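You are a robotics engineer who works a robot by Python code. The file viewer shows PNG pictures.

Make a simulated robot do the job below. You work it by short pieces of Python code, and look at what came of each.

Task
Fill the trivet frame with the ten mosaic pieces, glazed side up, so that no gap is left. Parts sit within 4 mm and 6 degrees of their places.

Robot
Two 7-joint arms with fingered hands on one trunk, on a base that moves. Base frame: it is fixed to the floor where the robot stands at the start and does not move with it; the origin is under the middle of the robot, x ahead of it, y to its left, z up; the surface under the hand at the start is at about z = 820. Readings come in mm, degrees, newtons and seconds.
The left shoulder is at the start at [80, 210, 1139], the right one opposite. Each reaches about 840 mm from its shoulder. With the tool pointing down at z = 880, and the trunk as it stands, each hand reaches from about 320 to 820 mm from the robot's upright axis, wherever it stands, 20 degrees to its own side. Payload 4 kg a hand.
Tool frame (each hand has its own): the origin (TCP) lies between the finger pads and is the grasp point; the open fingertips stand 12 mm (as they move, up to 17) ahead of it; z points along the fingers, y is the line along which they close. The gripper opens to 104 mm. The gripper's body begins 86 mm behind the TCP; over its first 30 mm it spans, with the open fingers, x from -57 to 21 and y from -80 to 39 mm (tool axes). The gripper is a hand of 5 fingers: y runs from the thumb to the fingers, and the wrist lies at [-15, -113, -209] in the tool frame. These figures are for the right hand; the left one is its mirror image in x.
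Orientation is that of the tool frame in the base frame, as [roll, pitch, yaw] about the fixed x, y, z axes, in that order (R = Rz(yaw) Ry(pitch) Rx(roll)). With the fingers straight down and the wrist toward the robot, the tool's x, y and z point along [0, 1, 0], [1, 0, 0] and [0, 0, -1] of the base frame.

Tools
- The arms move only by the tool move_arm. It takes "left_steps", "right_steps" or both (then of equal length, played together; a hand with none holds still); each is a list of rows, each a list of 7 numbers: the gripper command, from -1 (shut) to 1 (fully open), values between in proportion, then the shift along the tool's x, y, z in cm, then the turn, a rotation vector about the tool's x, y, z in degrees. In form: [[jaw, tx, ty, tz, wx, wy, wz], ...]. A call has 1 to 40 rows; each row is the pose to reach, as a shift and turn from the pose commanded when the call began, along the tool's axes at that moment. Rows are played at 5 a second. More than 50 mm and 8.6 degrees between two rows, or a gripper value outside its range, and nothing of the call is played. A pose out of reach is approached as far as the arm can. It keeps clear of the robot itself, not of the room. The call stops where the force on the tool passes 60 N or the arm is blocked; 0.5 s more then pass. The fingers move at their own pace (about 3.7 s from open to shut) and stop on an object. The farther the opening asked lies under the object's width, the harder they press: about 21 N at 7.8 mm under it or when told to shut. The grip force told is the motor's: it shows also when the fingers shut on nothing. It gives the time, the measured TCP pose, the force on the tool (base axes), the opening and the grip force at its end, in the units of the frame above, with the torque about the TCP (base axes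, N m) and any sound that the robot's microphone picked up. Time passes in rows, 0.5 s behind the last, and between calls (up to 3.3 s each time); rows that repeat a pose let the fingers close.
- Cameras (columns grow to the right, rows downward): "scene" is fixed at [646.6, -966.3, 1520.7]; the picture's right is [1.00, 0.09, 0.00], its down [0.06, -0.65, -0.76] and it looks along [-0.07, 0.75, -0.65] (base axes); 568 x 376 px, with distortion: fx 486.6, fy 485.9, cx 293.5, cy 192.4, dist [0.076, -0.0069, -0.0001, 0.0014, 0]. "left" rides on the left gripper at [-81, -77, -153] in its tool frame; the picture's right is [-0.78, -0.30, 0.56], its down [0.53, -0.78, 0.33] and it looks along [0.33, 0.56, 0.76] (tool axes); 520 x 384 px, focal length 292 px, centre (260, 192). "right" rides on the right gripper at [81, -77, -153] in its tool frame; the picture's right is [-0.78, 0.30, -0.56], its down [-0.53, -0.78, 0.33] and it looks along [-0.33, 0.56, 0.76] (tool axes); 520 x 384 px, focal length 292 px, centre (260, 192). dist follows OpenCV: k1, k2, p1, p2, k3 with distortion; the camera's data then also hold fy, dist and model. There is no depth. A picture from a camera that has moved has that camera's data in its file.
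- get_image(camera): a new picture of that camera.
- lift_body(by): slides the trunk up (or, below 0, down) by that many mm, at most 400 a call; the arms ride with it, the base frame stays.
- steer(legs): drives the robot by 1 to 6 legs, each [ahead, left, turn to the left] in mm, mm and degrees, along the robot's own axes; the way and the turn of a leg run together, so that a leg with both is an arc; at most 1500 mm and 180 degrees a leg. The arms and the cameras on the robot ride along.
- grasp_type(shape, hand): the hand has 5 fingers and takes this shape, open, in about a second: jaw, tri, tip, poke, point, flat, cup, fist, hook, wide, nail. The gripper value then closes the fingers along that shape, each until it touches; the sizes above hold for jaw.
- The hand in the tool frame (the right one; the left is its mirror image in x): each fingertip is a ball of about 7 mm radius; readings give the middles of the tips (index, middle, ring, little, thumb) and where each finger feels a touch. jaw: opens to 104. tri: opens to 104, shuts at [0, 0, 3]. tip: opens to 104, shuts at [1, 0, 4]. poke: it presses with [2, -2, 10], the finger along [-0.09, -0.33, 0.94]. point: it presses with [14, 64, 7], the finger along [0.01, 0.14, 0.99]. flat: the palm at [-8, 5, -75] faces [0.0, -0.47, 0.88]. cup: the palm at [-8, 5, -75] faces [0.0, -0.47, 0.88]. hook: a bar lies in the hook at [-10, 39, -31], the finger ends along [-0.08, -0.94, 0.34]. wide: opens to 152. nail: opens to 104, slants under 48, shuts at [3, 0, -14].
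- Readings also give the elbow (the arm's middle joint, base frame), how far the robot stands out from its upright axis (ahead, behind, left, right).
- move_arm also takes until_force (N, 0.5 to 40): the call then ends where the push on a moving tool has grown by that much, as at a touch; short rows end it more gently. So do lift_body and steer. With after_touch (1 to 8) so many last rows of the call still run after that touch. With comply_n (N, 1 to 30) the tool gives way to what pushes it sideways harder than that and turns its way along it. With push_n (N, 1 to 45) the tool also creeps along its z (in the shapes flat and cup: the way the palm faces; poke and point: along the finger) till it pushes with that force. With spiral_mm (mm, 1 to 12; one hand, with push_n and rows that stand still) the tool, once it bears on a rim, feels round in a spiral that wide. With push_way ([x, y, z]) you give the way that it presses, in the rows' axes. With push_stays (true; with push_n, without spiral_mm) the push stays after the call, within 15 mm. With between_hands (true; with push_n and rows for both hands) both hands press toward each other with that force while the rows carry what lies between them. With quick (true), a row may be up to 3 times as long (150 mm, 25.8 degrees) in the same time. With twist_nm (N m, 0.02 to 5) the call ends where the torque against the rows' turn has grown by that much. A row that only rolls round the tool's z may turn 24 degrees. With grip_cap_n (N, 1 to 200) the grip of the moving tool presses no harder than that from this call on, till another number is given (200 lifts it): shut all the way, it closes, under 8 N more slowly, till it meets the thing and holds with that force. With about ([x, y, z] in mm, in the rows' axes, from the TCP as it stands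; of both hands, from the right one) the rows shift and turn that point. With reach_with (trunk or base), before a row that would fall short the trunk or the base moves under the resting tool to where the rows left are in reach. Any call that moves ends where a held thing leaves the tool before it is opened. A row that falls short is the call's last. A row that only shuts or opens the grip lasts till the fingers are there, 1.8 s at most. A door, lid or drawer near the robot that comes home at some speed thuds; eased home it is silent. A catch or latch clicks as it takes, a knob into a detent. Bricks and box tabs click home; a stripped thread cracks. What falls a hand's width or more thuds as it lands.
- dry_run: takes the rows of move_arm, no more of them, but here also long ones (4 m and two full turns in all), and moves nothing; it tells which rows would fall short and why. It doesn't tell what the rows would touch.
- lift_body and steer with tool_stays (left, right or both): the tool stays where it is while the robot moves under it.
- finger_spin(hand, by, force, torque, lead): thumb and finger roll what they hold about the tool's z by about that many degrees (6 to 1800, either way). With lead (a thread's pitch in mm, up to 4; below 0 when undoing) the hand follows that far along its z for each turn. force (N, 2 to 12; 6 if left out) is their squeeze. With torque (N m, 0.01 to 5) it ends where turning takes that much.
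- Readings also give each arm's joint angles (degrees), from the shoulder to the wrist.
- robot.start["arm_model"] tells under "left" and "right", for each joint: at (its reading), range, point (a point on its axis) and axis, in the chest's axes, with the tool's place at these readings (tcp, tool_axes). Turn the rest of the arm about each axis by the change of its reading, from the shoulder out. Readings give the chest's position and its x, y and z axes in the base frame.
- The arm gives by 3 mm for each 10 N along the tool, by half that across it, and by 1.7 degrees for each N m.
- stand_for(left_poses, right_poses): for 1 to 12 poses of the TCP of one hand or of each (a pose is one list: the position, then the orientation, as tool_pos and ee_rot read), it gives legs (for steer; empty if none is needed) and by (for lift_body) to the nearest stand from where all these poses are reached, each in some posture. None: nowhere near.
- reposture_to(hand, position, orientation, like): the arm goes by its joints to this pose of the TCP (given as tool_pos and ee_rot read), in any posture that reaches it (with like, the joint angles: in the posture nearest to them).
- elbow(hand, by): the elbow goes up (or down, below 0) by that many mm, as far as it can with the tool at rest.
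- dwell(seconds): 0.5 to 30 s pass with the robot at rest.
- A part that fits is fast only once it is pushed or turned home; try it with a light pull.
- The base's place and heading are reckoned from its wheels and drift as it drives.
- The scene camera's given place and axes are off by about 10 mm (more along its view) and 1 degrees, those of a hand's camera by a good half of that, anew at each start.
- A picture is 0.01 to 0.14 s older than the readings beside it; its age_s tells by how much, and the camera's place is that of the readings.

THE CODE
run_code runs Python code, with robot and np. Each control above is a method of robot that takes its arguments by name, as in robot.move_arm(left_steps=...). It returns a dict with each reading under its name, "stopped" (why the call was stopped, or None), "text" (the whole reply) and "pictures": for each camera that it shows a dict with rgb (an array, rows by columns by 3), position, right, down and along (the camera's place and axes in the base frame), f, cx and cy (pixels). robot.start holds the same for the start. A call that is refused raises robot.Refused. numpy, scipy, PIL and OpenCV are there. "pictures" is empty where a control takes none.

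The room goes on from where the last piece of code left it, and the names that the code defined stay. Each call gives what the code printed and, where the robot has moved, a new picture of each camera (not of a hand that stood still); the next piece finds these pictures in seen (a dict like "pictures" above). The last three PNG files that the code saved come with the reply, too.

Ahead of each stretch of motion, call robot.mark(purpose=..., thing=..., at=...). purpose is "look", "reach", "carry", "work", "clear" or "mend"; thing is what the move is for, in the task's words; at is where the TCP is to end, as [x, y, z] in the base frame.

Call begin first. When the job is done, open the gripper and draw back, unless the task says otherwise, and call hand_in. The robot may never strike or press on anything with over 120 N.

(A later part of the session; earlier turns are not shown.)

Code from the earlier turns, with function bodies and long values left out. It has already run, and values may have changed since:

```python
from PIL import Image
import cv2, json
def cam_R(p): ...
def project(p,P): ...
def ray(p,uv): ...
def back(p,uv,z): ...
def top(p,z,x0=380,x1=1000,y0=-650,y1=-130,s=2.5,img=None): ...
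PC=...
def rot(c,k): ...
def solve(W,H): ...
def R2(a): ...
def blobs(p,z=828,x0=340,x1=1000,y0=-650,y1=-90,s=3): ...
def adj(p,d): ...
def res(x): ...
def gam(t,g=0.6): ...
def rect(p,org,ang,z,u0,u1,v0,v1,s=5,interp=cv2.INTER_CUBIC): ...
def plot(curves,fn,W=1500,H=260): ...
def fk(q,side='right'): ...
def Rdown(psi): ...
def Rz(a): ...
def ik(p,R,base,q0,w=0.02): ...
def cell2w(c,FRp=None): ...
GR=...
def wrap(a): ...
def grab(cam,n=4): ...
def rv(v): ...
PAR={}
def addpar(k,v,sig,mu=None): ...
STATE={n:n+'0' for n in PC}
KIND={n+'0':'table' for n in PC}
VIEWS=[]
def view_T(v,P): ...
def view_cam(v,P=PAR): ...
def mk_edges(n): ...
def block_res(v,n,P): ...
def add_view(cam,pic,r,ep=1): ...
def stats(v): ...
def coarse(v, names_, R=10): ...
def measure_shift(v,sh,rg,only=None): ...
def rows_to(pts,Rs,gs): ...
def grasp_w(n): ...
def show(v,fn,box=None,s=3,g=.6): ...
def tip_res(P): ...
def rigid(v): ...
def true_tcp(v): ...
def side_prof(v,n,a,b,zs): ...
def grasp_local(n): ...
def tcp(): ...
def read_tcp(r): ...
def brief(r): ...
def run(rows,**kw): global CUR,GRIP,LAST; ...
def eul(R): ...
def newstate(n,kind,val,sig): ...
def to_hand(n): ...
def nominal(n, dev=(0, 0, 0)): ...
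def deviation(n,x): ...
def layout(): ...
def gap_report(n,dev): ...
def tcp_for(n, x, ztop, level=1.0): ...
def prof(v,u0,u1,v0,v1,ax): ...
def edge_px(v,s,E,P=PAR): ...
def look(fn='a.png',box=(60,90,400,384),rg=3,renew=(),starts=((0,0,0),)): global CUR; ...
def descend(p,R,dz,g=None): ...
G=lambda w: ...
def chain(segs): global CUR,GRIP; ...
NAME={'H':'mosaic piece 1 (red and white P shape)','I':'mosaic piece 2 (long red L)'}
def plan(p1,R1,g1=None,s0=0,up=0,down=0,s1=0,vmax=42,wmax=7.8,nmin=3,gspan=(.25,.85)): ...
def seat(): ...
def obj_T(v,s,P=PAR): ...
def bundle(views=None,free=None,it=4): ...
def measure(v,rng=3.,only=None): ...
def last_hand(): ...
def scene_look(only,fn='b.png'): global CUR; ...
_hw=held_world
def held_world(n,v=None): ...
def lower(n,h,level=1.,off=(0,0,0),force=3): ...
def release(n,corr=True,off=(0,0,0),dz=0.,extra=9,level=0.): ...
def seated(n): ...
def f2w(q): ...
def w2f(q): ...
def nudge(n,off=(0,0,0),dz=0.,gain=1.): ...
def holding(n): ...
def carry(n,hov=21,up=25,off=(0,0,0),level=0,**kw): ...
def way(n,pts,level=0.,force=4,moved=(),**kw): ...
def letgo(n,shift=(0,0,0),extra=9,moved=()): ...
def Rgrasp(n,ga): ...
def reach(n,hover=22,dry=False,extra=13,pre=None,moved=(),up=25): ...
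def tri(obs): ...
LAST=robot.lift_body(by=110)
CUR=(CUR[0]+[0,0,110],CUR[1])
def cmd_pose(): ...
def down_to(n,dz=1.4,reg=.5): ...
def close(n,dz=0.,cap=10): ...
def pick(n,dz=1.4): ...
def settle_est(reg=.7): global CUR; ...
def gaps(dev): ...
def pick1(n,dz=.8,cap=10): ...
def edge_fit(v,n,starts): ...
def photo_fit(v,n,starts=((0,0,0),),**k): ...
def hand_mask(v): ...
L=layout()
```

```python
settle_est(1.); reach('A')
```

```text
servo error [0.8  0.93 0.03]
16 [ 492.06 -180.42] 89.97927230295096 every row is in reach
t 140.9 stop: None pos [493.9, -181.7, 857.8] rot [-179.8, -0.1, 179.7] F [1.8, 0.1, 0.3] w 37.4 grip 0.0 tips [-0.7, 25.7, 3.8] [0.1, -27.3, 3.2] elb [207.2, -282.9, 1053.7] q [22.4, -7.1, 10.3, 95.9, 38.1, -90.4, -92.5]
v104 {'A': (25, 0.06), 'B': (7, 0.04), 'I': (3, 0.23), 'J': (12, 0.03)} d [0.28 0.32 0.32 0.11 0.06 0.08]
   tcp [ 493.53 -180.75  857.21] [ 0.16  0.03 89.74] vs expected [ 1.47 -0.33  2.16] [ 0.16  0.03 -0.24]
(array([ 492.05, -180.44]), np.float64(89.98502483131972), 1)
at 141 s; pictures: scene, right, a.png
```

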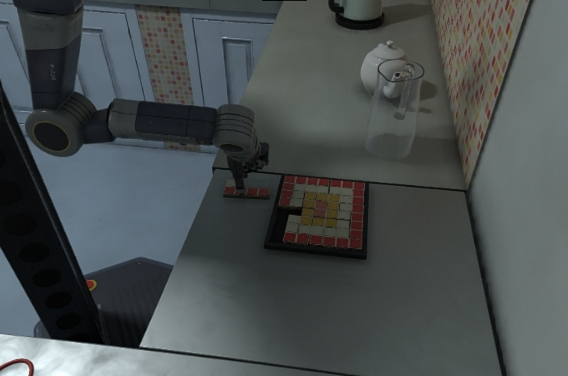

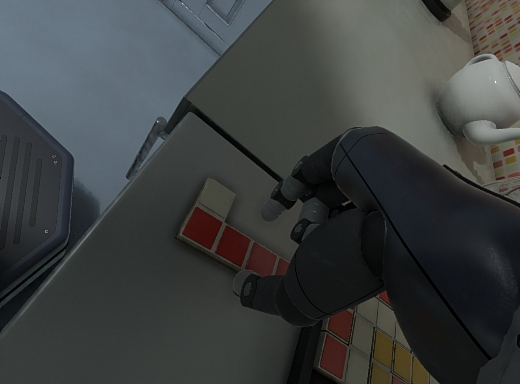

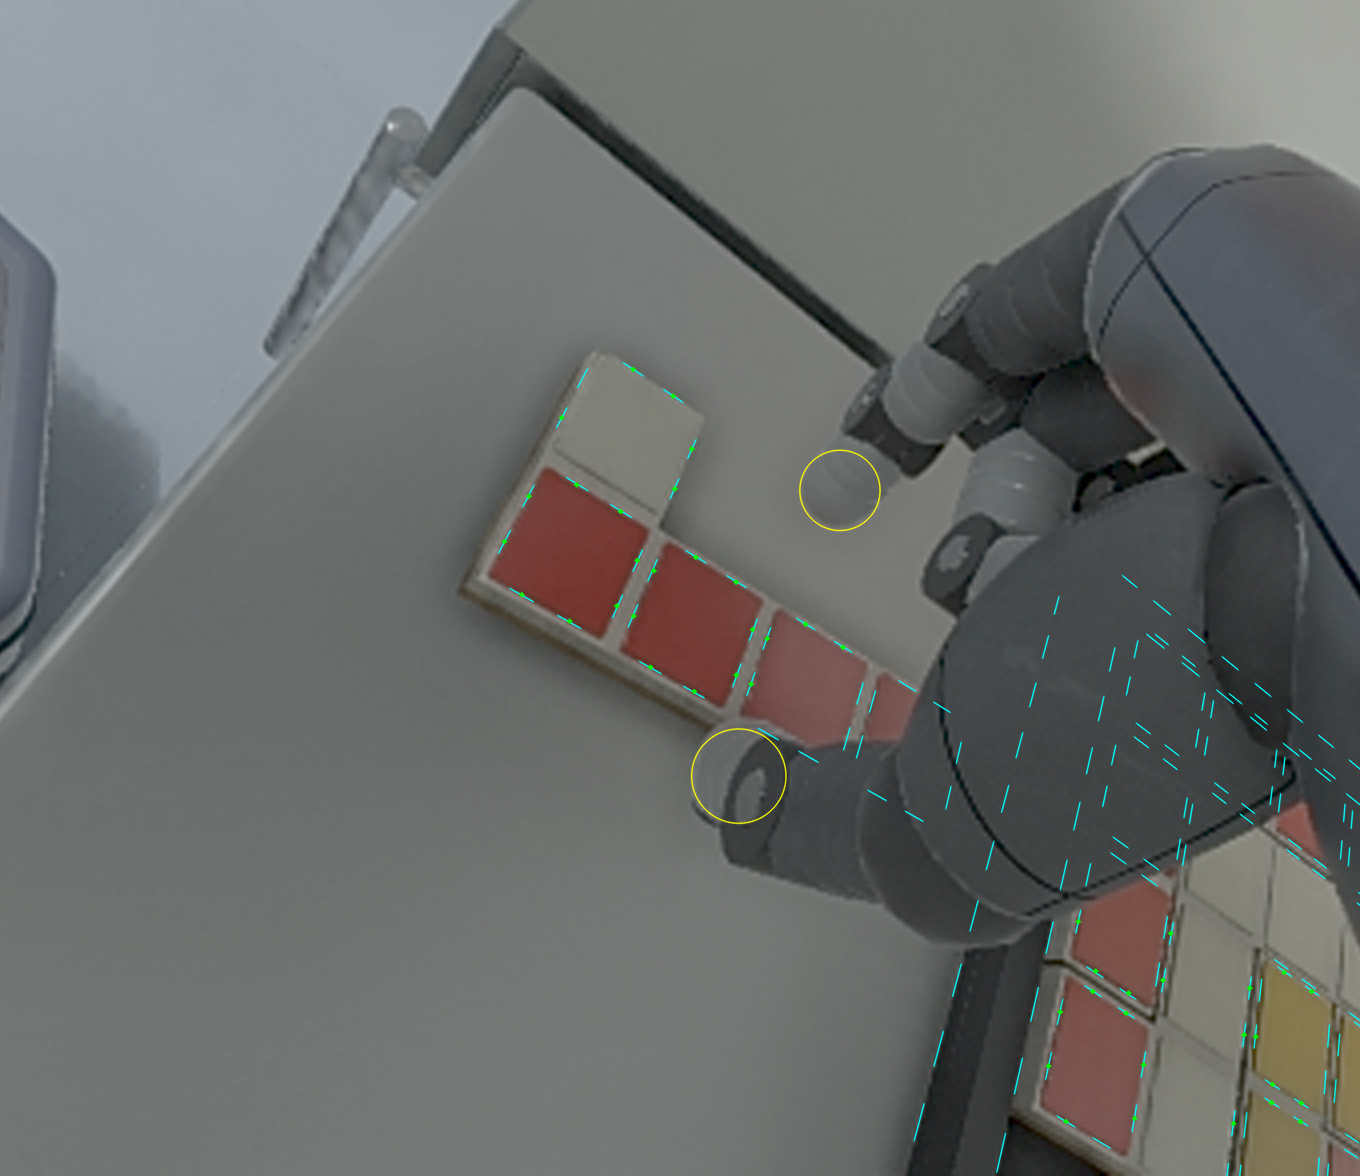

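```python
pick1('A',dz=1.1); print(holding('A'))
```

```text
servo error [ 0.78 -0.8   1.87]
t 143.5 stop: None pos [492.2, -180.2, 832.3] rot [-179.7, -0.2, -180.0] F [-0.4, 0.0, -0.7] w 22.0 grip 9.4 tips [0.9, 16.4, 3.7] [0.3, -16.5, 2.9] elb [207.2, -282.9, 1053.7] q [22.2, -7.1, 10.2, 91.1, 38.1, -86.7, -95.4]
    right_touch [[1.4, 12.6, 3.9], None, None, None, [0.6, -11.2, 2.6]]
   expected [ -0.3   30.24 -90.    -1.1   -0.     0.  ]
v105 {'I': (3, 0.15), 'J': (8, 0.03), 'FR': (3, 0.04), 'A': (16, 0.04)} d [ 0.39 -0.36 -0.1   0.01  0.04 -0.02]
   tcp [ 492.81 -179.79  831.89] [ 0.24  0.25 89.99] vs expected [ 0.76  0.35 -0.95] [0.24 0.25 0.  ]
   A1 hand [  0.16  31.29 -89.07  -0.51  -0.92   0.08] sd [0.48 0.32 0.34 1.   0.69 0.65]
   dz 0.1600419880710433
True
at 143 s; pictures: scene, right, a.png
```

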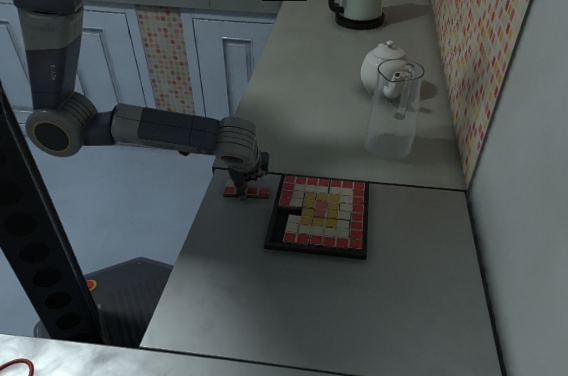

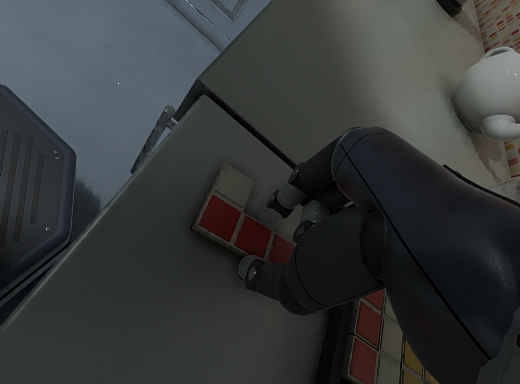

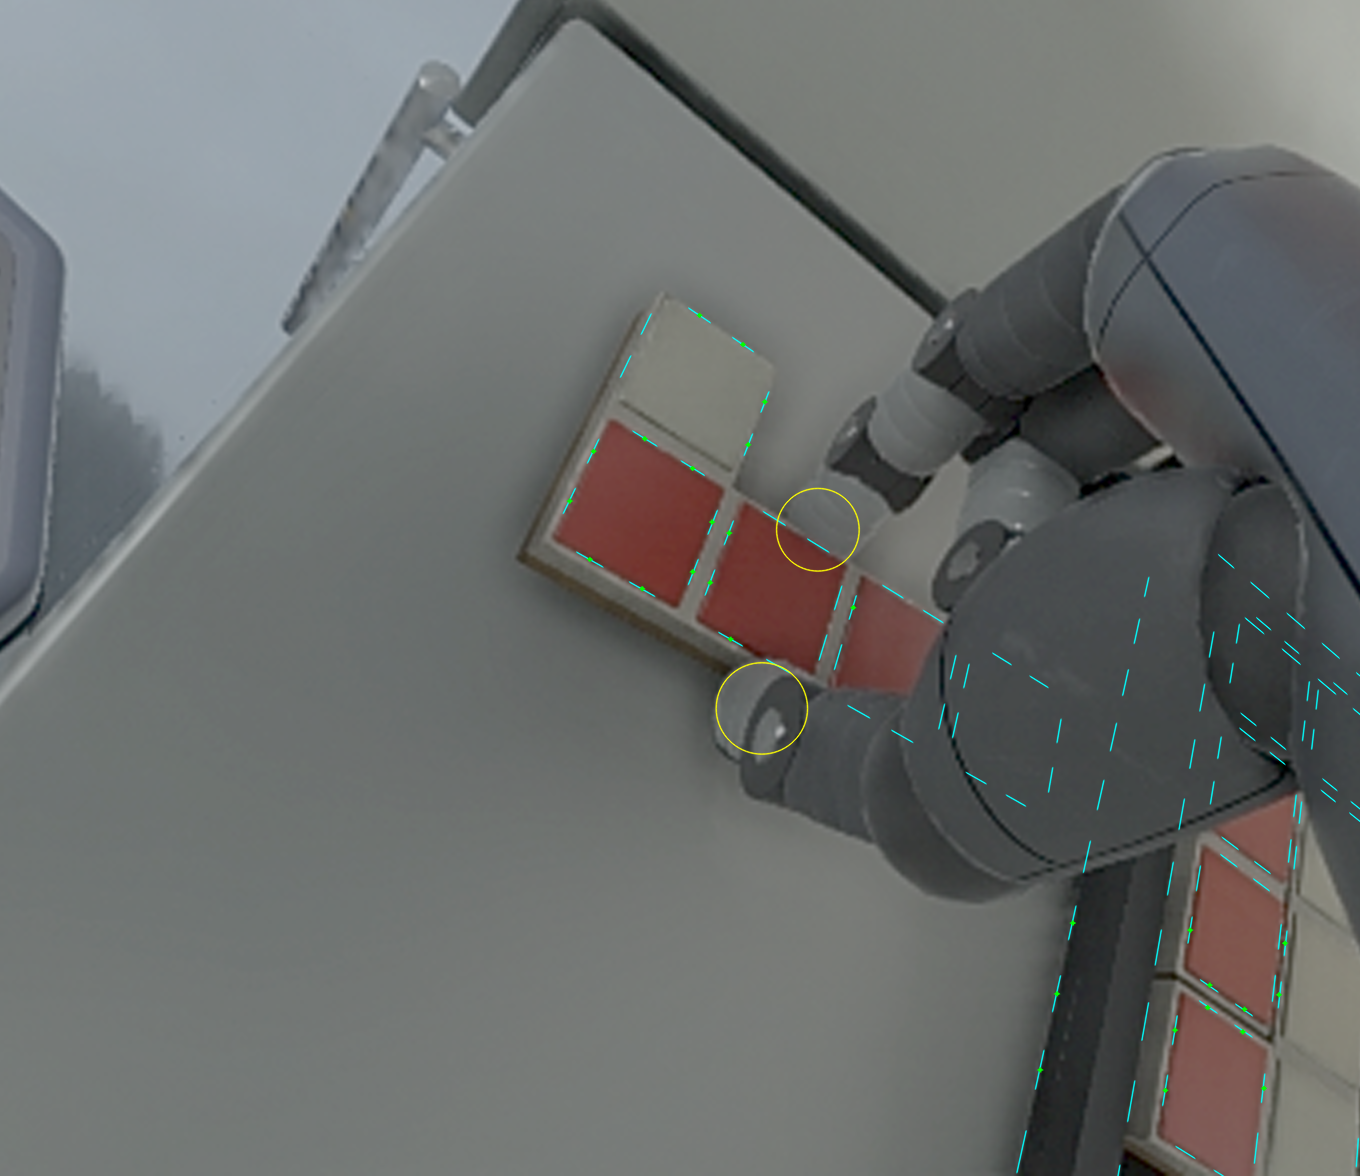

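```python
settle_est(1.); x=carry('A',hov=20)
```

```text
servo error [ 0.93  0.36 -0.16]
16 [ 582.91 -274.88  860.67] [ 0.    0.   -5.42] every row is in reach
t 147.3 stop: None pos [581.3, -275.1, 863.8] rot [179.9, -0.4, 84.9] F [0.0, 1.2, -0.3] w 21.9 grip 10.2 tips [0.9, 16.4, 3.7] [0.3, -16.5, 2.9] elb [167.1, -266.0, 1065.1] q [39.5, -15.2, -6.2, 102.5, -2.7, -50.2, 2.4]
    right_touch [[1.3, 13.1, 3.7], None, None, None, [0.1, -10.7, 2.8]]
v106 {'B': (40, 0.07), 'C': (10, 0.05), 'D': (14, 0.07), 'E': (36, 0.09), 'F': (28, 0.1), 'G': (4, 0.22), 'H': (27, 0.14), 'I': (48, 0.09), 'J': (30, 0.04), 'FR': (29, 0.06), 'A': (17, 0.07)} d [ 0.61 -0.15 -0.13 -0.06  0.03  0.01]
   tcp [ 582.85 -274.78  862.55] [ 0.41 -0.07 -5.16] vs expected [-0.06  0.1   1.88] [ 0.41 -0.07  0.26]
   A2 hand [ -0.71  32.03 -88.85   0.9   -0.99   0.49] sd [0.51 0.34 0.35 1.08 0.73 0.7 ]
v107 scene {'A': (9, 0.14)}
   A2 [ -0.42  31.81 -88.83   0.34  -0.82   0.2 ] sd [0.4  0.25 0.29 0.84 0.72 0.53]
   A dev [-0.46  1.53  0.16] aim [ 0.04  0.86 -0.35] height over seat 22.67 tilt [-0.4   0.13] gaps {'J+y': 0.35, '#-x': 0.52, 'G+x': 0.72, '#-y': 2.57, 'G-y': 1.61}
at 147 s; pictures: scene, right, a.png, b.png
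```

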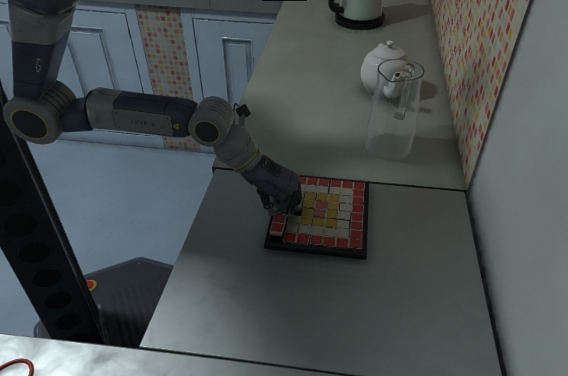

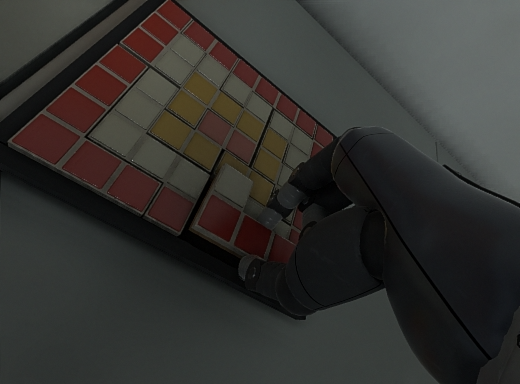

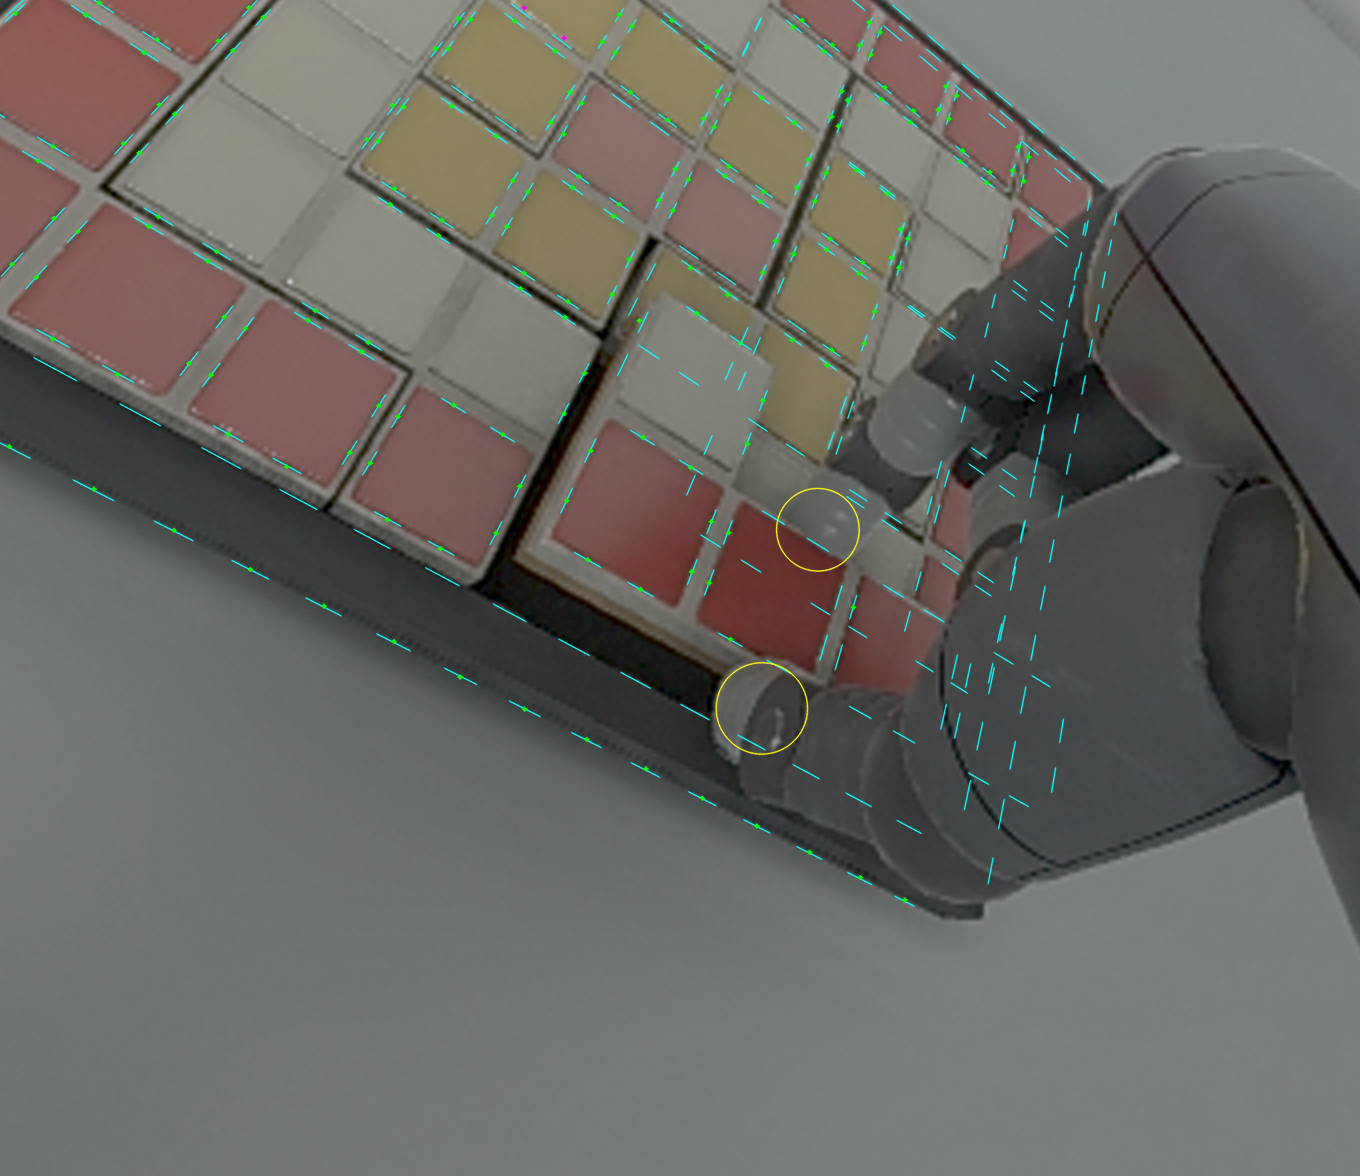

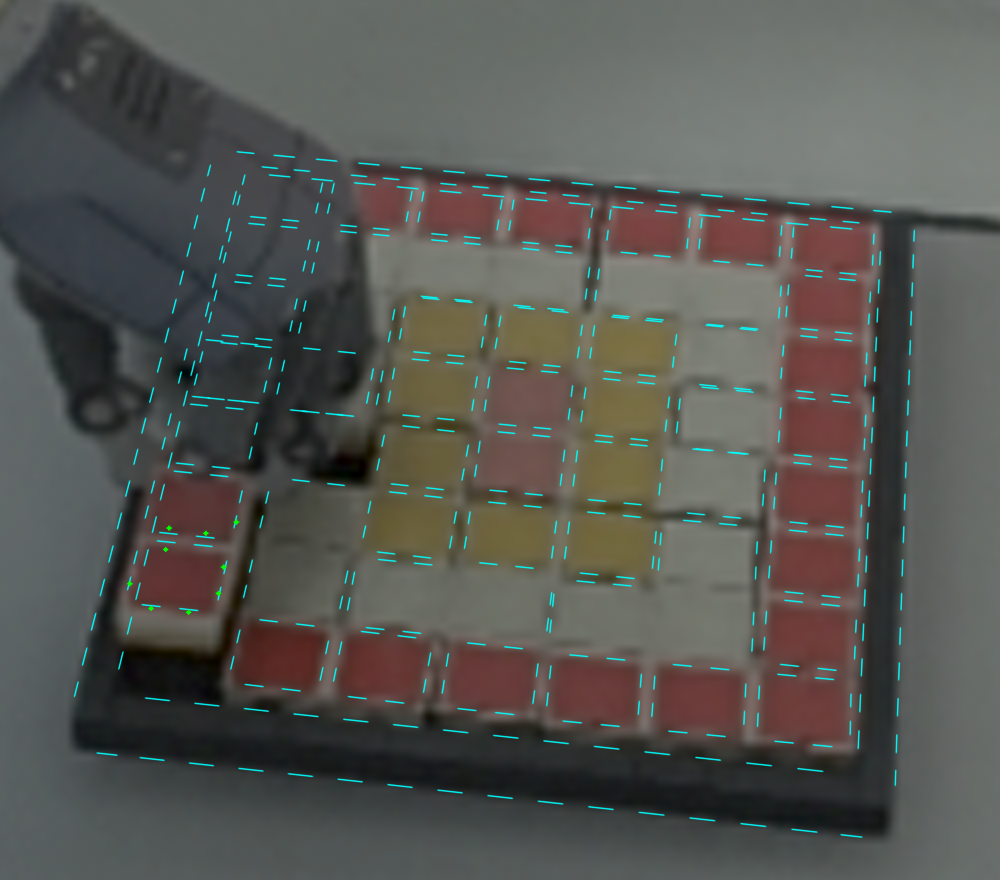

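```python
settle_est(.6); x=way('A',[(-0.1,1.0,-0.3,16.5),(-0.1,1.0,-0.3,13.2),(-0.1,1.0,-0.3,12.4)],level=0.,force=3)
```

```text
servo error [ 0.25 -0.28  2.08]
t 148.2 stop: None pos [582.5, -274.5, 853.7] rot [179.9, 0.1, 84.5] F [0.0, 0.2, 0.4] w 21.9 grip 10.0 tips [0.9, 16.4, 3.7] [0.3, -16.5, 2.9] elb [165.8, -264.6, 1066.4] q [39.5, -15.1, -6.7, 100.7, -4.2, -48.6, 3.9]
    right_touch [[0.9, 12.8, 3.8], None, None, None, [-0.1, -10.5, 2.8]]
v108 {'B': (39, 0.08), 'C': (10, 0.04), 'D': (16, 0.08), 'E': (38, 0.09), 'F': (30, 0.11), 'G': (4, 0.09), 'H': (24, 0.09), 'I': (47, 0.11), 'J': (26, 0.04), 'FR': (27, 0.04), 'A': (17, 0.03)} d [-0.2  -0.78  0.32 -0.02  0.05 -0.07]
   tcp [ 583.08 -275.04  852.92] [-0.05 -0.01 -5.67] vs expected [-0.08  0.27  0.65] [-0.05 -0.01 -0.06]
   A3 hand [ -0.69  32.   -89.35   0.84  -0.9    0.52] sd [0.66 0.41 0.41 1.32 1.   0.81]
v109 scene {'A': (11, 0.11)}
   A3 [ -0.03  31.51 -89.07  -0.46  -0.98  -0.25] sd [0.38 0.24 0.27 0.81 0.69 0.52]
   A dev [ 0.06  0.91 -0.59] aim [ 0.04  0.87 -0.34] height over seat 12.35 tilt [-1.03 -0.24] gaps {'J+y': 0.92, '#-x': 0.56, 'G+x': 0.96, '#-y': 1.93, 'G-y': 0.89}
at 148 s; pictures: scene, right, a.png, b.png
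```

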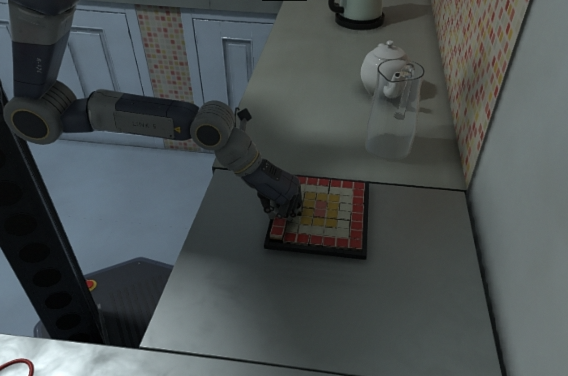

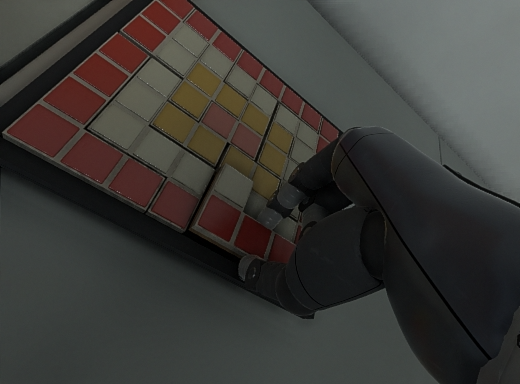

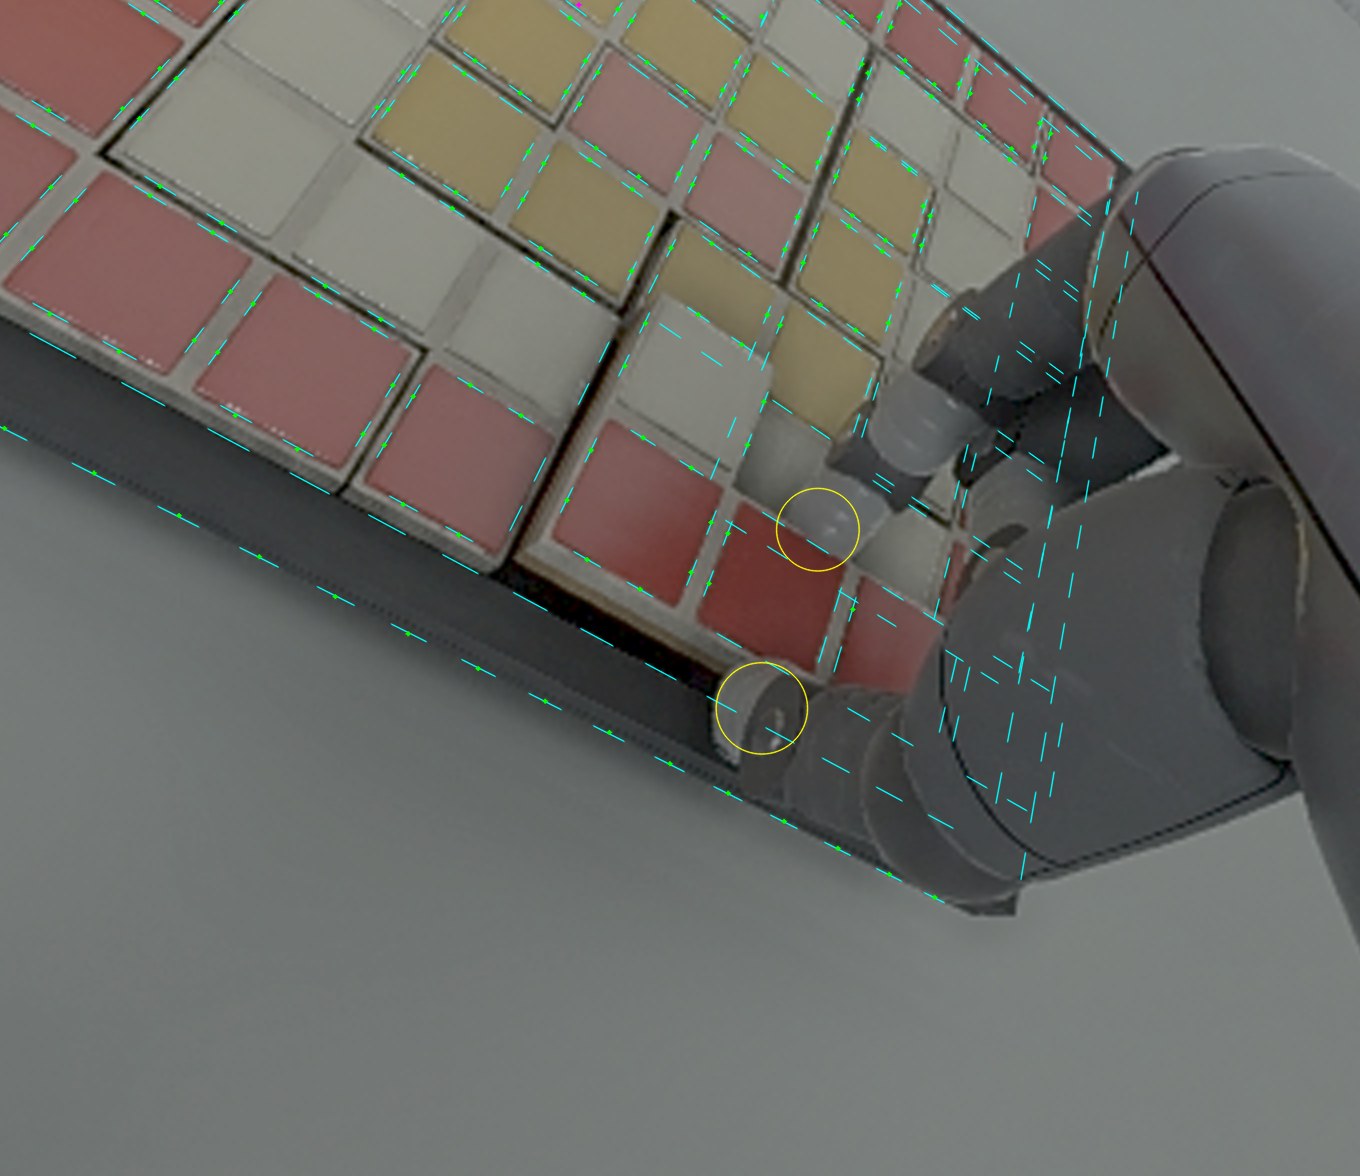

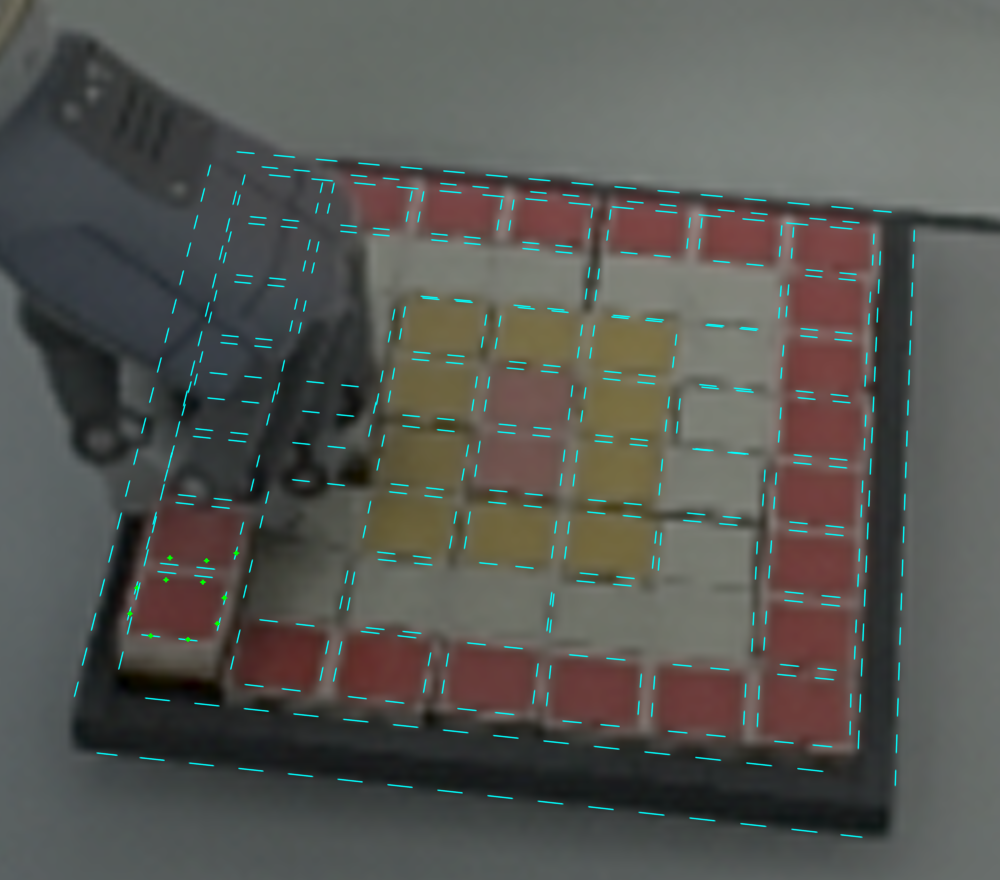

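```python
x=letgo('A',shift=(0.05,0.3,-0.7),extra=7)
```

```text
A dev [ 0.06  0.91 -0.59] aim [ 0.04  0.87 -0.34] height over seat 12.35 tilt [-1.03 -0.24] gaps {'J+y': 0.92, '#-x': 0.56, 'G+x': 0.96, '#-y': 1.93, 'G-y': 0.89}
t 149.5 stop: None pos [582.2, -275.2, 853.2] rot [179.9, 0.1, 84.5] F [0.2, -0.6, -0.7] w 30.8 grip 0.0 tips [1.0, 22.5, 3.9] [-0.5, -21.0, 3.3] elb [165.7, -264.5, 1066.4] q [39.5, -15.2, -6.6, 100.7, -4.1, -48.4, 3.8]
    right_touch [[4.5, 24.5, 12.1], None, None, None, None]
v110 {'B': (39, 0.07), 'C': (10, 0.05), 'D': (15, 0.05), 'E': (37, 0.08), 'F': (30, 0.07), 'G': (17, 0.08), 'H': (23, 0.08), 'I': (47, 0.11), 'J': (30, 0.04), 'FR': (20, 0.07), 'A': (22, 0.04)} d [ 0.14  0.14  0.17 -0.06  0.01 -0.06]
   tcp [ 582.36 -275.29  852.42] [-0.07 -0.06 -5.64] vs expected [-0.8  -0.55  0.22] [-0.03 -0.05  0.02]
   A4 free [ 585.51 -244.21  -93.88  841.62    0.42    0.77] sd [0.51 0.4  0.35 1.17 0.72 0.69]
v111 scene {'A': (15, 0.17)}
   A4 [ 585.9  -244.48  -94.06  840.77   -0.05    0.37] sd [0.33 0.25 0.3  0.78 0.59 0.57]
   A dev [0.22 0.14 0.08] aim [0.22 0.14 0.08] height over seat 0.15 tilt [-0.07  0.36] gaps {'J+y': 1.78, '#-x': 1.25, 'G+x': 0.14, '#-y': 1.21, 'G-y': 0.21}
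at 149 s; pictures: scene, right, a.png, b.png
```

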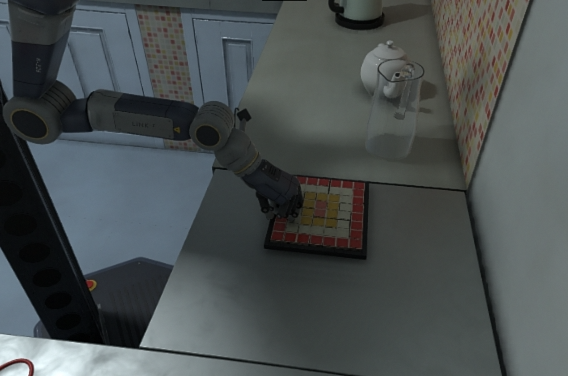

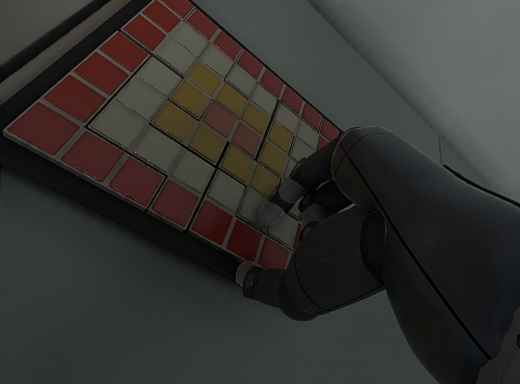

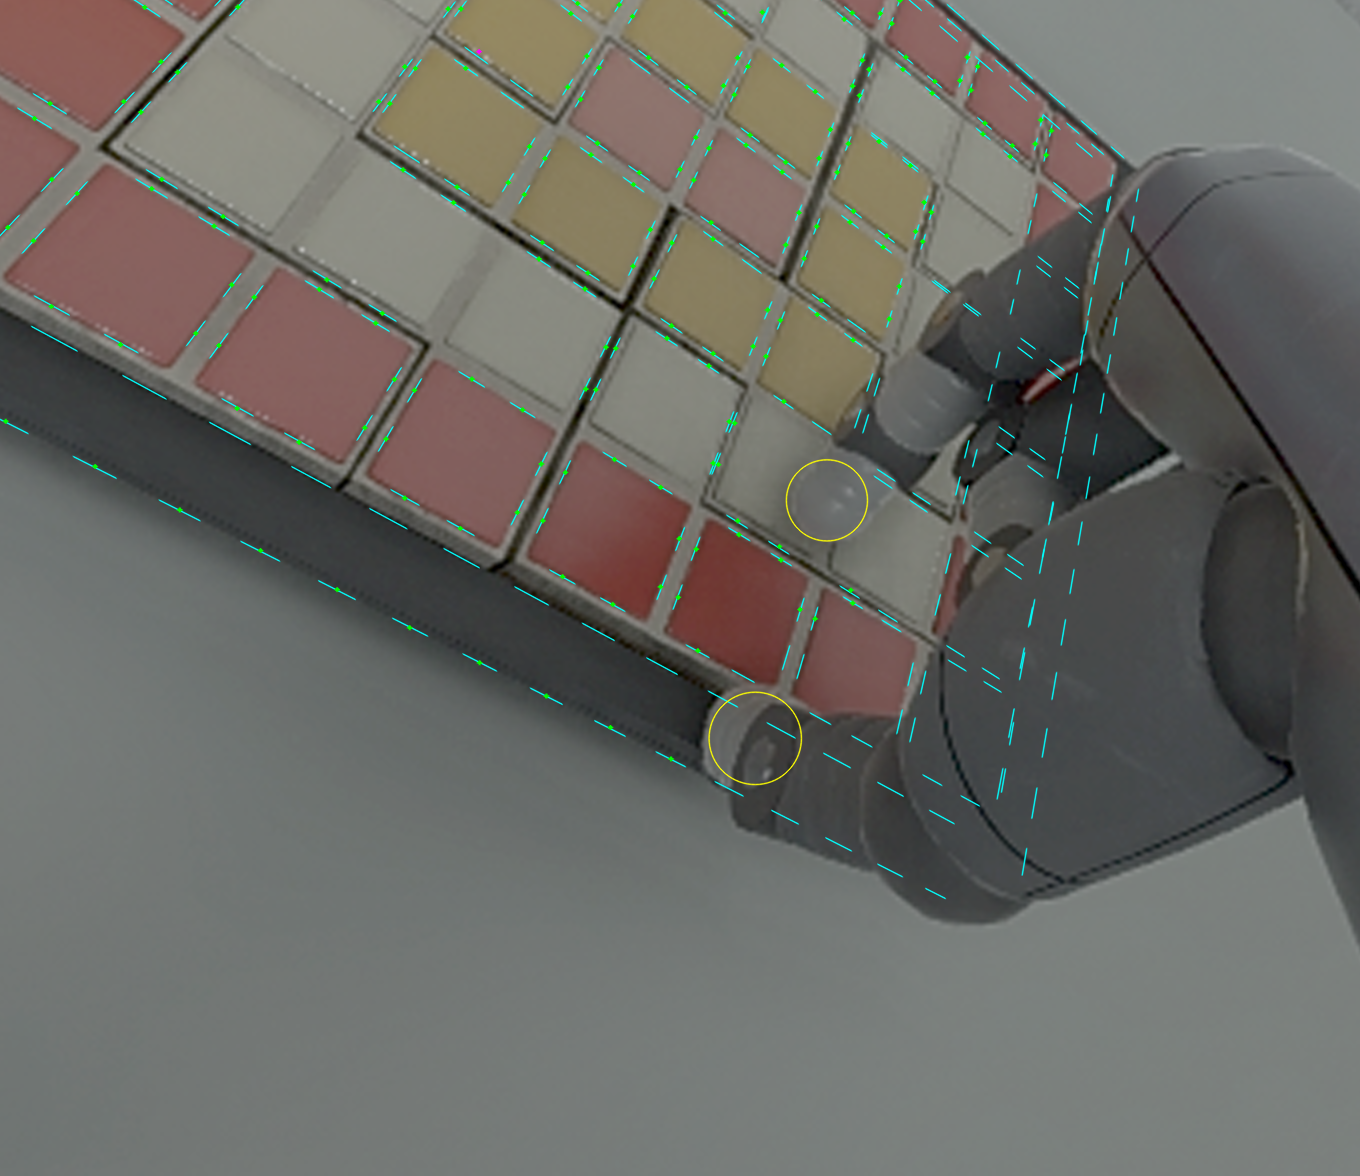

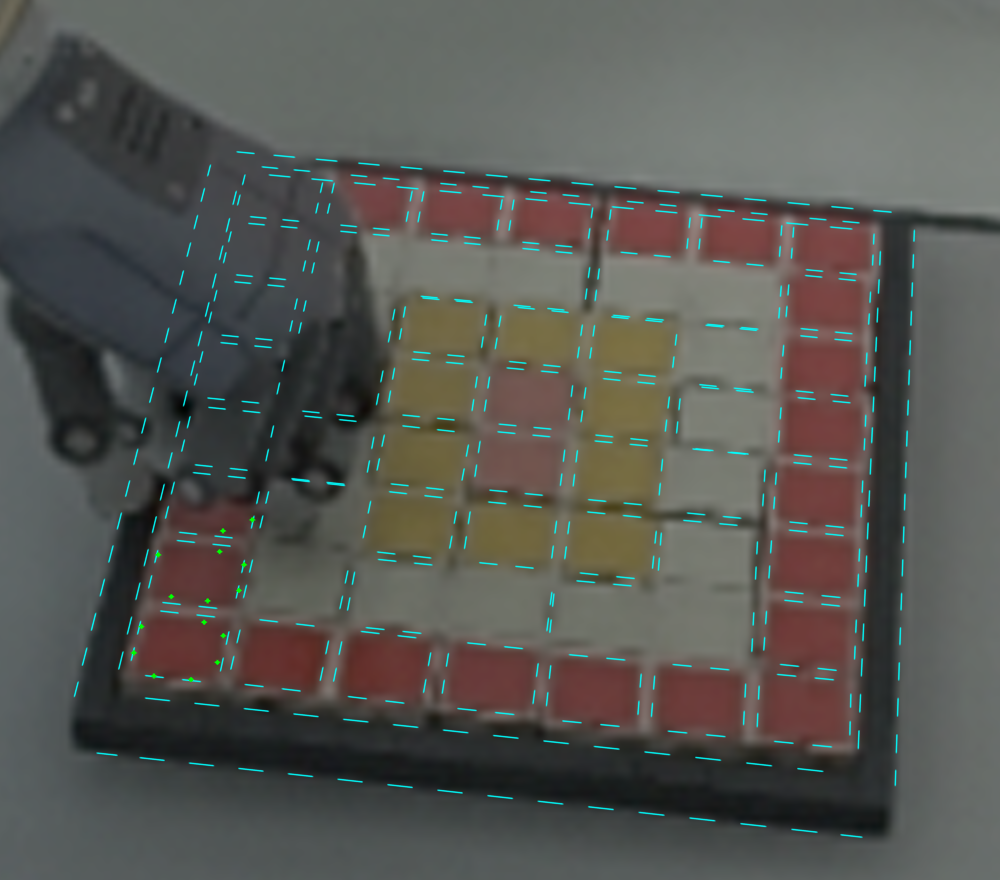

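```python
seated('A'); p=np.array([505.,-335.,975.]); rows=plan(p,CUR[1],1.,s0=25,up=40,down=0,nmin=12,gspan=(.15,.9))
d=robot.dry_run(right_steps=rows); print(len(rows),d['text'].split('\n')[0])
if d['text'].startswith('every row'):
    robot.mark(purpose='clear',thing='trivet frame filled with the ten mosaic pieces',at=p.tolist()); r=run(rows); look(box=(0,0,340,294))
```

```text
A dev [0.22 0.14 0.08] aim [0.22 0.14 0.08] height over seat 0.15 tilt [-0.07  0.36] gaps {'J+y': 1.78, '#-x': 1.25, 'G+x': 0.14, '#-y': 1.21, 'G-y': 0.21}
{'A': [0.27, 0.11, 0.08], 'B': [0.18, 2.04, 0.41], 'C': [0.33, 0.61, 0.91], 'D': [0.61, 0.55, 0.12], 'E': [0.45, 1.29, -0.42], 'F': [0.98, 1.44, 0.0], 'G': [-0.02, 0.69, -0.79], 'H': [0.87, 0.65, -0.01], 'I': [-0.95, 0.98, 0.01], 'J': [-0.7, 0.89, -0.04]} {'J+y': 1.81, '#-x': 1.31, 'G+x': 0.09, '#-y': 1.18, 'G-y': 0.18} [831.71   8.92  10.97  12.06  -0.57  25.2   -0.25]
12 every row is in reach
t 152.1 stop: None pos [504.6, -334.5, 975.5] rot [179.8, 0.0, 84.5] F [-0.4, 0.1, -0.2] w 90.9 grip 0.1 tips [0.3, 57.9, 2.3] [0.5, -59.9, 1.2] elb [118.5, -242.5, 1092.6] q [42.8, -25.4, 9.4, 130.2, 13.5, -68.9, -15.0]
v112 {'A': (38, 0.04), 'B': (42, 0.05), 'C': (33, 0.1), 'D': (30, 0.09), 'E': (38, 0.13), 'F': (28, 0.1), 'G': (38, 0.09), 'H': (26, 0.11), 'I': (46, 0.08), 'J': (27, 0.03), 'FR': (54, 0.02)} d [ 0.06 -0.9   0.19 -0.07  0.01 -0.02]
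   tcp [ 504.99 -334.59  974.7 ] [-0.03 -0.12 -5.63] vs expected [-0.01  0.41 -0.3 ] [ 0.04 -0.06  0.01]
at 153 s; pictures: scene, right, a.png
```

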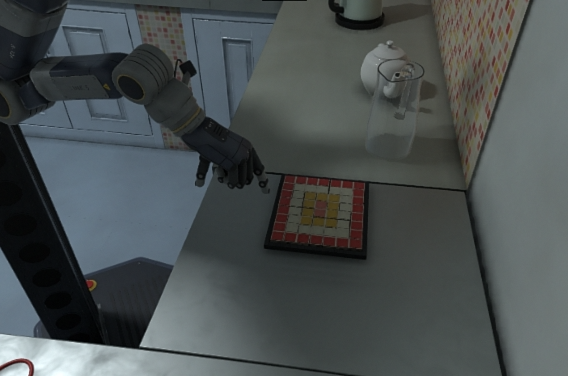

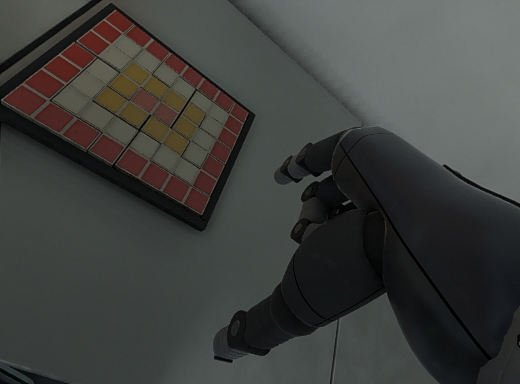

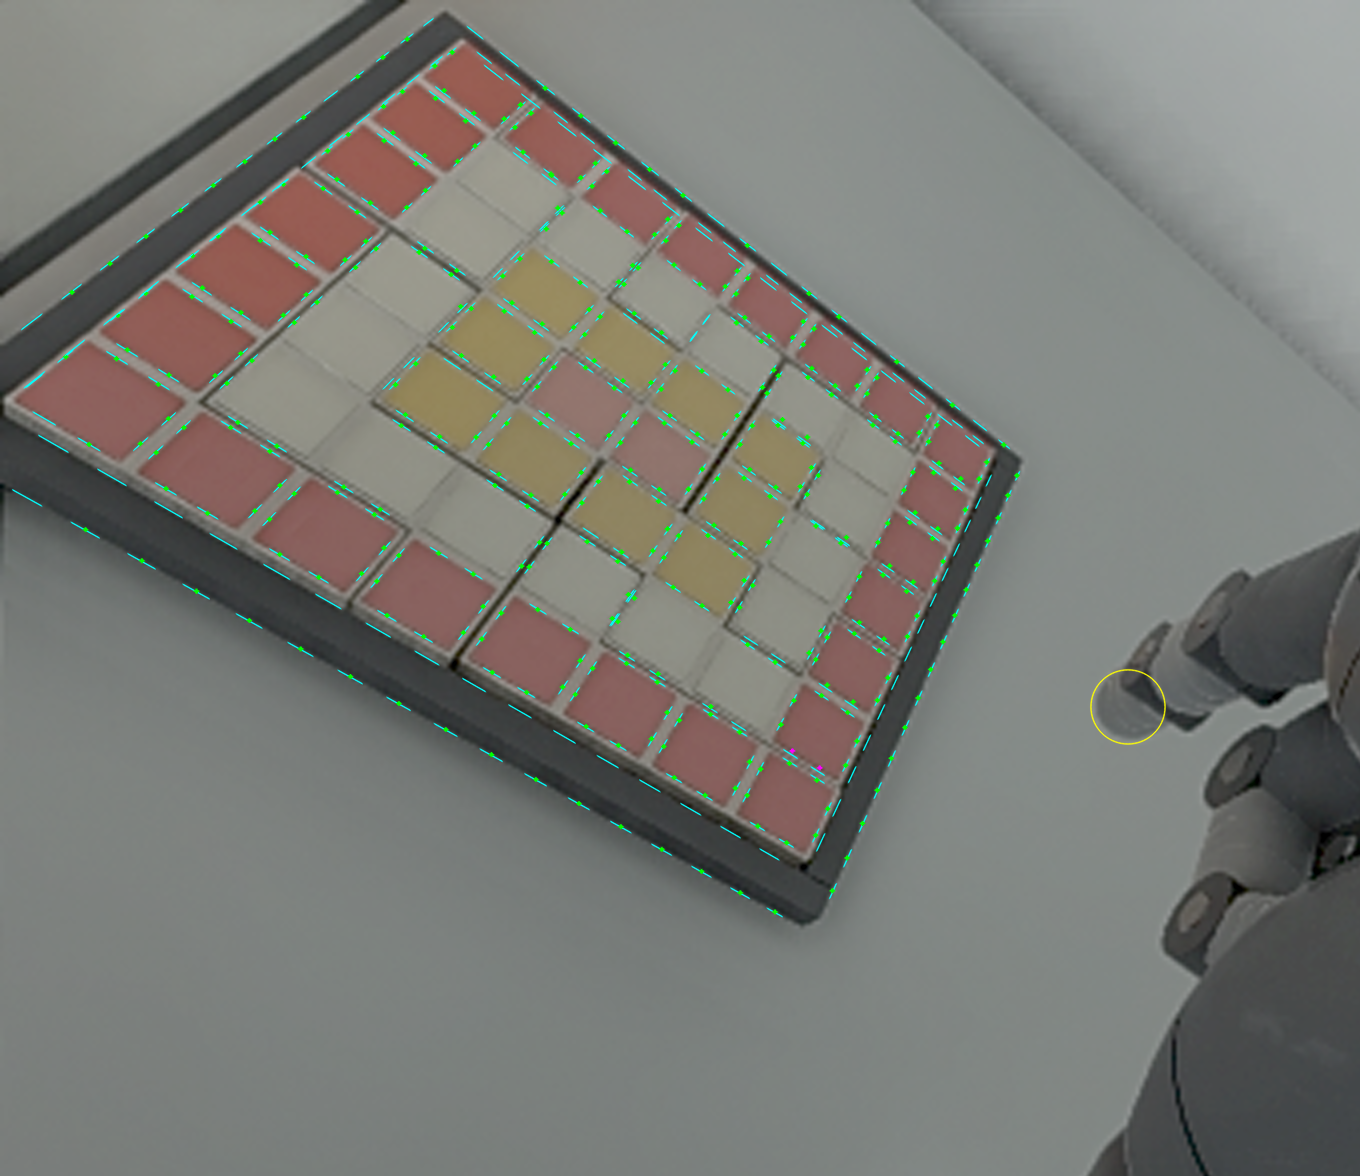

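```python
L=layout()
for n in PC: newstate(n,'free',[*nominal(n,L[n]),seat(),0,0],[5,5,5,6,8,8])
hv=add_view('right',grab('right'),LAST); rigid(hv); PAR[hv['key']]=PAR[VIEWS[-2]['key']].copy()
sv=add_view('scene',grab('scene',3),LAST); sv['link']=hv
fr={hv['key'],*[STATE[n] for n in PC]}
for g in (1.5,1.):
    measure(hv,g); measure(sv,g); bundle([hv,sv],fr,it=3)
print(stats(hv)); print(stats(sv))
for n in PC: _hw(n,hv)
im=cv2.resize(gam(sv['pic']['rgb'],.6)[160:270,250:385],None,fx=7,fy=7,interpolation=cv2.INTER_CUBIC); Image.fromarray(im).save('b.png')
im=cv2.resize(gam(hv['pic']['rgb'],.5)[0:250,0:280],None,fx=4,fy=4,interpolation=cv2.INTER_CUBIC); Image.fromarray(im).save('a.png')
```

```text
{'A': (38, 0.04), 'B': (41, 0.05), 'C': (33, 0.07), 'D': (29, 0.07), 'E': (38, 0.13), 'F': (28, 0.12), 'G': (37, 0.07), 'H': (28, 0.07), 'I': (46, 0.07), 'J': (27, 0.06), 'FR': (51, 0.02)}
{'A': (30, 0.17), 'B': (27, 0.16), 'C': (19, 0.19), 'D': (19, 0.16), 'E': (35, 0.19), 'F': (30, 0.17), 'G': (28, 0.18), 'H': (17, 0.11), 'I': (35, 0.16), 'J': (6, 0.54), 'FR': (54, 0.08)}
   A dev [0.34 0.28 0.02] aim [0.34 0.28 0.02] height over seat -0.06 tilt [-0.19  0.34] gaps {'J+y': 1.89, '#-x': 1.41, 'G+x': 0.79, '#-y': 1.36, 'G-y': 0.49}
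   B dev [0.08 2.05 0.47] aim [0.08 2.05 0.47] height over seat 0.34 tilt [-0.46  0.66] gaps {'F+x': 1.65, 'F+y': 0.0, 'C-y': 2.67, 'E+y': 0.04, 'D-y': 2.42, 'G-x': 0.7, 'E+x': 1.01, 'J-x': 1.52, 'G-y': 2.01, 'J+y': 0.28}
   C dev [1.38 0.71 0.75] aim [1.38 0.7  0.75] height over seat -0.6 tilt [-0.54  0.93] gaps {'#+x': -0.68, 'F+y': 1.23, '#-y': 1.35, 'D-x': 0.99, 'D+y': 1.12, 'F+x': 0.45, 'B+y': 2.66}
   D dev [0.91 0.58 0.11] aim [0.91 0.58 0.11] height over seat 0.07 tilt [0.03 0.68] gaps {'G-x': 1.53, 'G+y': 1.17, 'G-y': 0.81, '#-y': 1.64, 'C+x': 0.98, 'C-y': 1.12, 'B+y': 2.42}
   E dev [ 0.26  1.27 -0.3 ] aim [ 0.26  1.28 -0.3 ] height over seat 0.41 tilt [-1.35  0.29] gaps {'B-y': 0.04, 'B-x': 1.01, 'J+y': 0.63, 'H+y': 0.41, 'F+x': 1.86, 'F-y': 0.66, '#+x': 0.62, 'H-x': 0.28}
   F dev [ 0.91  1.46 -0.1 ] aim [ 0.92  1.46 -0.1 ] height over seat 0.19 tilt [-0.12  1.36] gaps {'C-y': 1.23, 'C-x': 0.45, '#+x': 0.09, 'B-x': 1.64, 'B-y': 0.0, 'E-x': 1.85, 'E+y': 0.67}
   G dev [ 0.26  0.76 -0.22] aim [ 0.26  0.76 -0.22] height over seat -0.1 tilt [-0.02  0.07] gaps {'A-x': 0.79, 'A+y': 0.49, '#-y': 1.74, 'D+x': 1.53, 'D-y': 1.17, 'D+y': 0.81, 'B+x': 0.71, 'B+y': 2.01}
   H dev [ 1.14  0.73 -0.07] aim [ 1.14  0.73 -0.07] height over seat 0.19 tilt [-1.59 -0.3 ] gaps {'E-y': 0.4, 'E+x': 0.28, '#+y': 0.31, 'I-x': 3.25, '#+x': -0.09, 'J-x': 2.92}
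   I dev [-1.05  1.07 -0.03] aim [-1.05  1.06 -0.03] height over seat 0.05 tilt [-0.46 -0.19] gaps {'#+y': -0.0, '#-x': 0.01, 'J-y': 0.96, 'J+x': 1.35, 'H+x': 3.25}
   J dev [-0.74  1.09  0.01] aim [-0.75  1.12  0.01] height over seat -0.34 tilt [-2.   -0.94] gaps {'A-y': 1.86, 'B+x': 1.5, 'B-y': 0.25, '#-x': 0.35, 'E-y': 0.6, 'I+y': 0.99, 'I-x': 1.37, 'H+x': 2.91}
at 157 s; pictures: b.png, a.png
```

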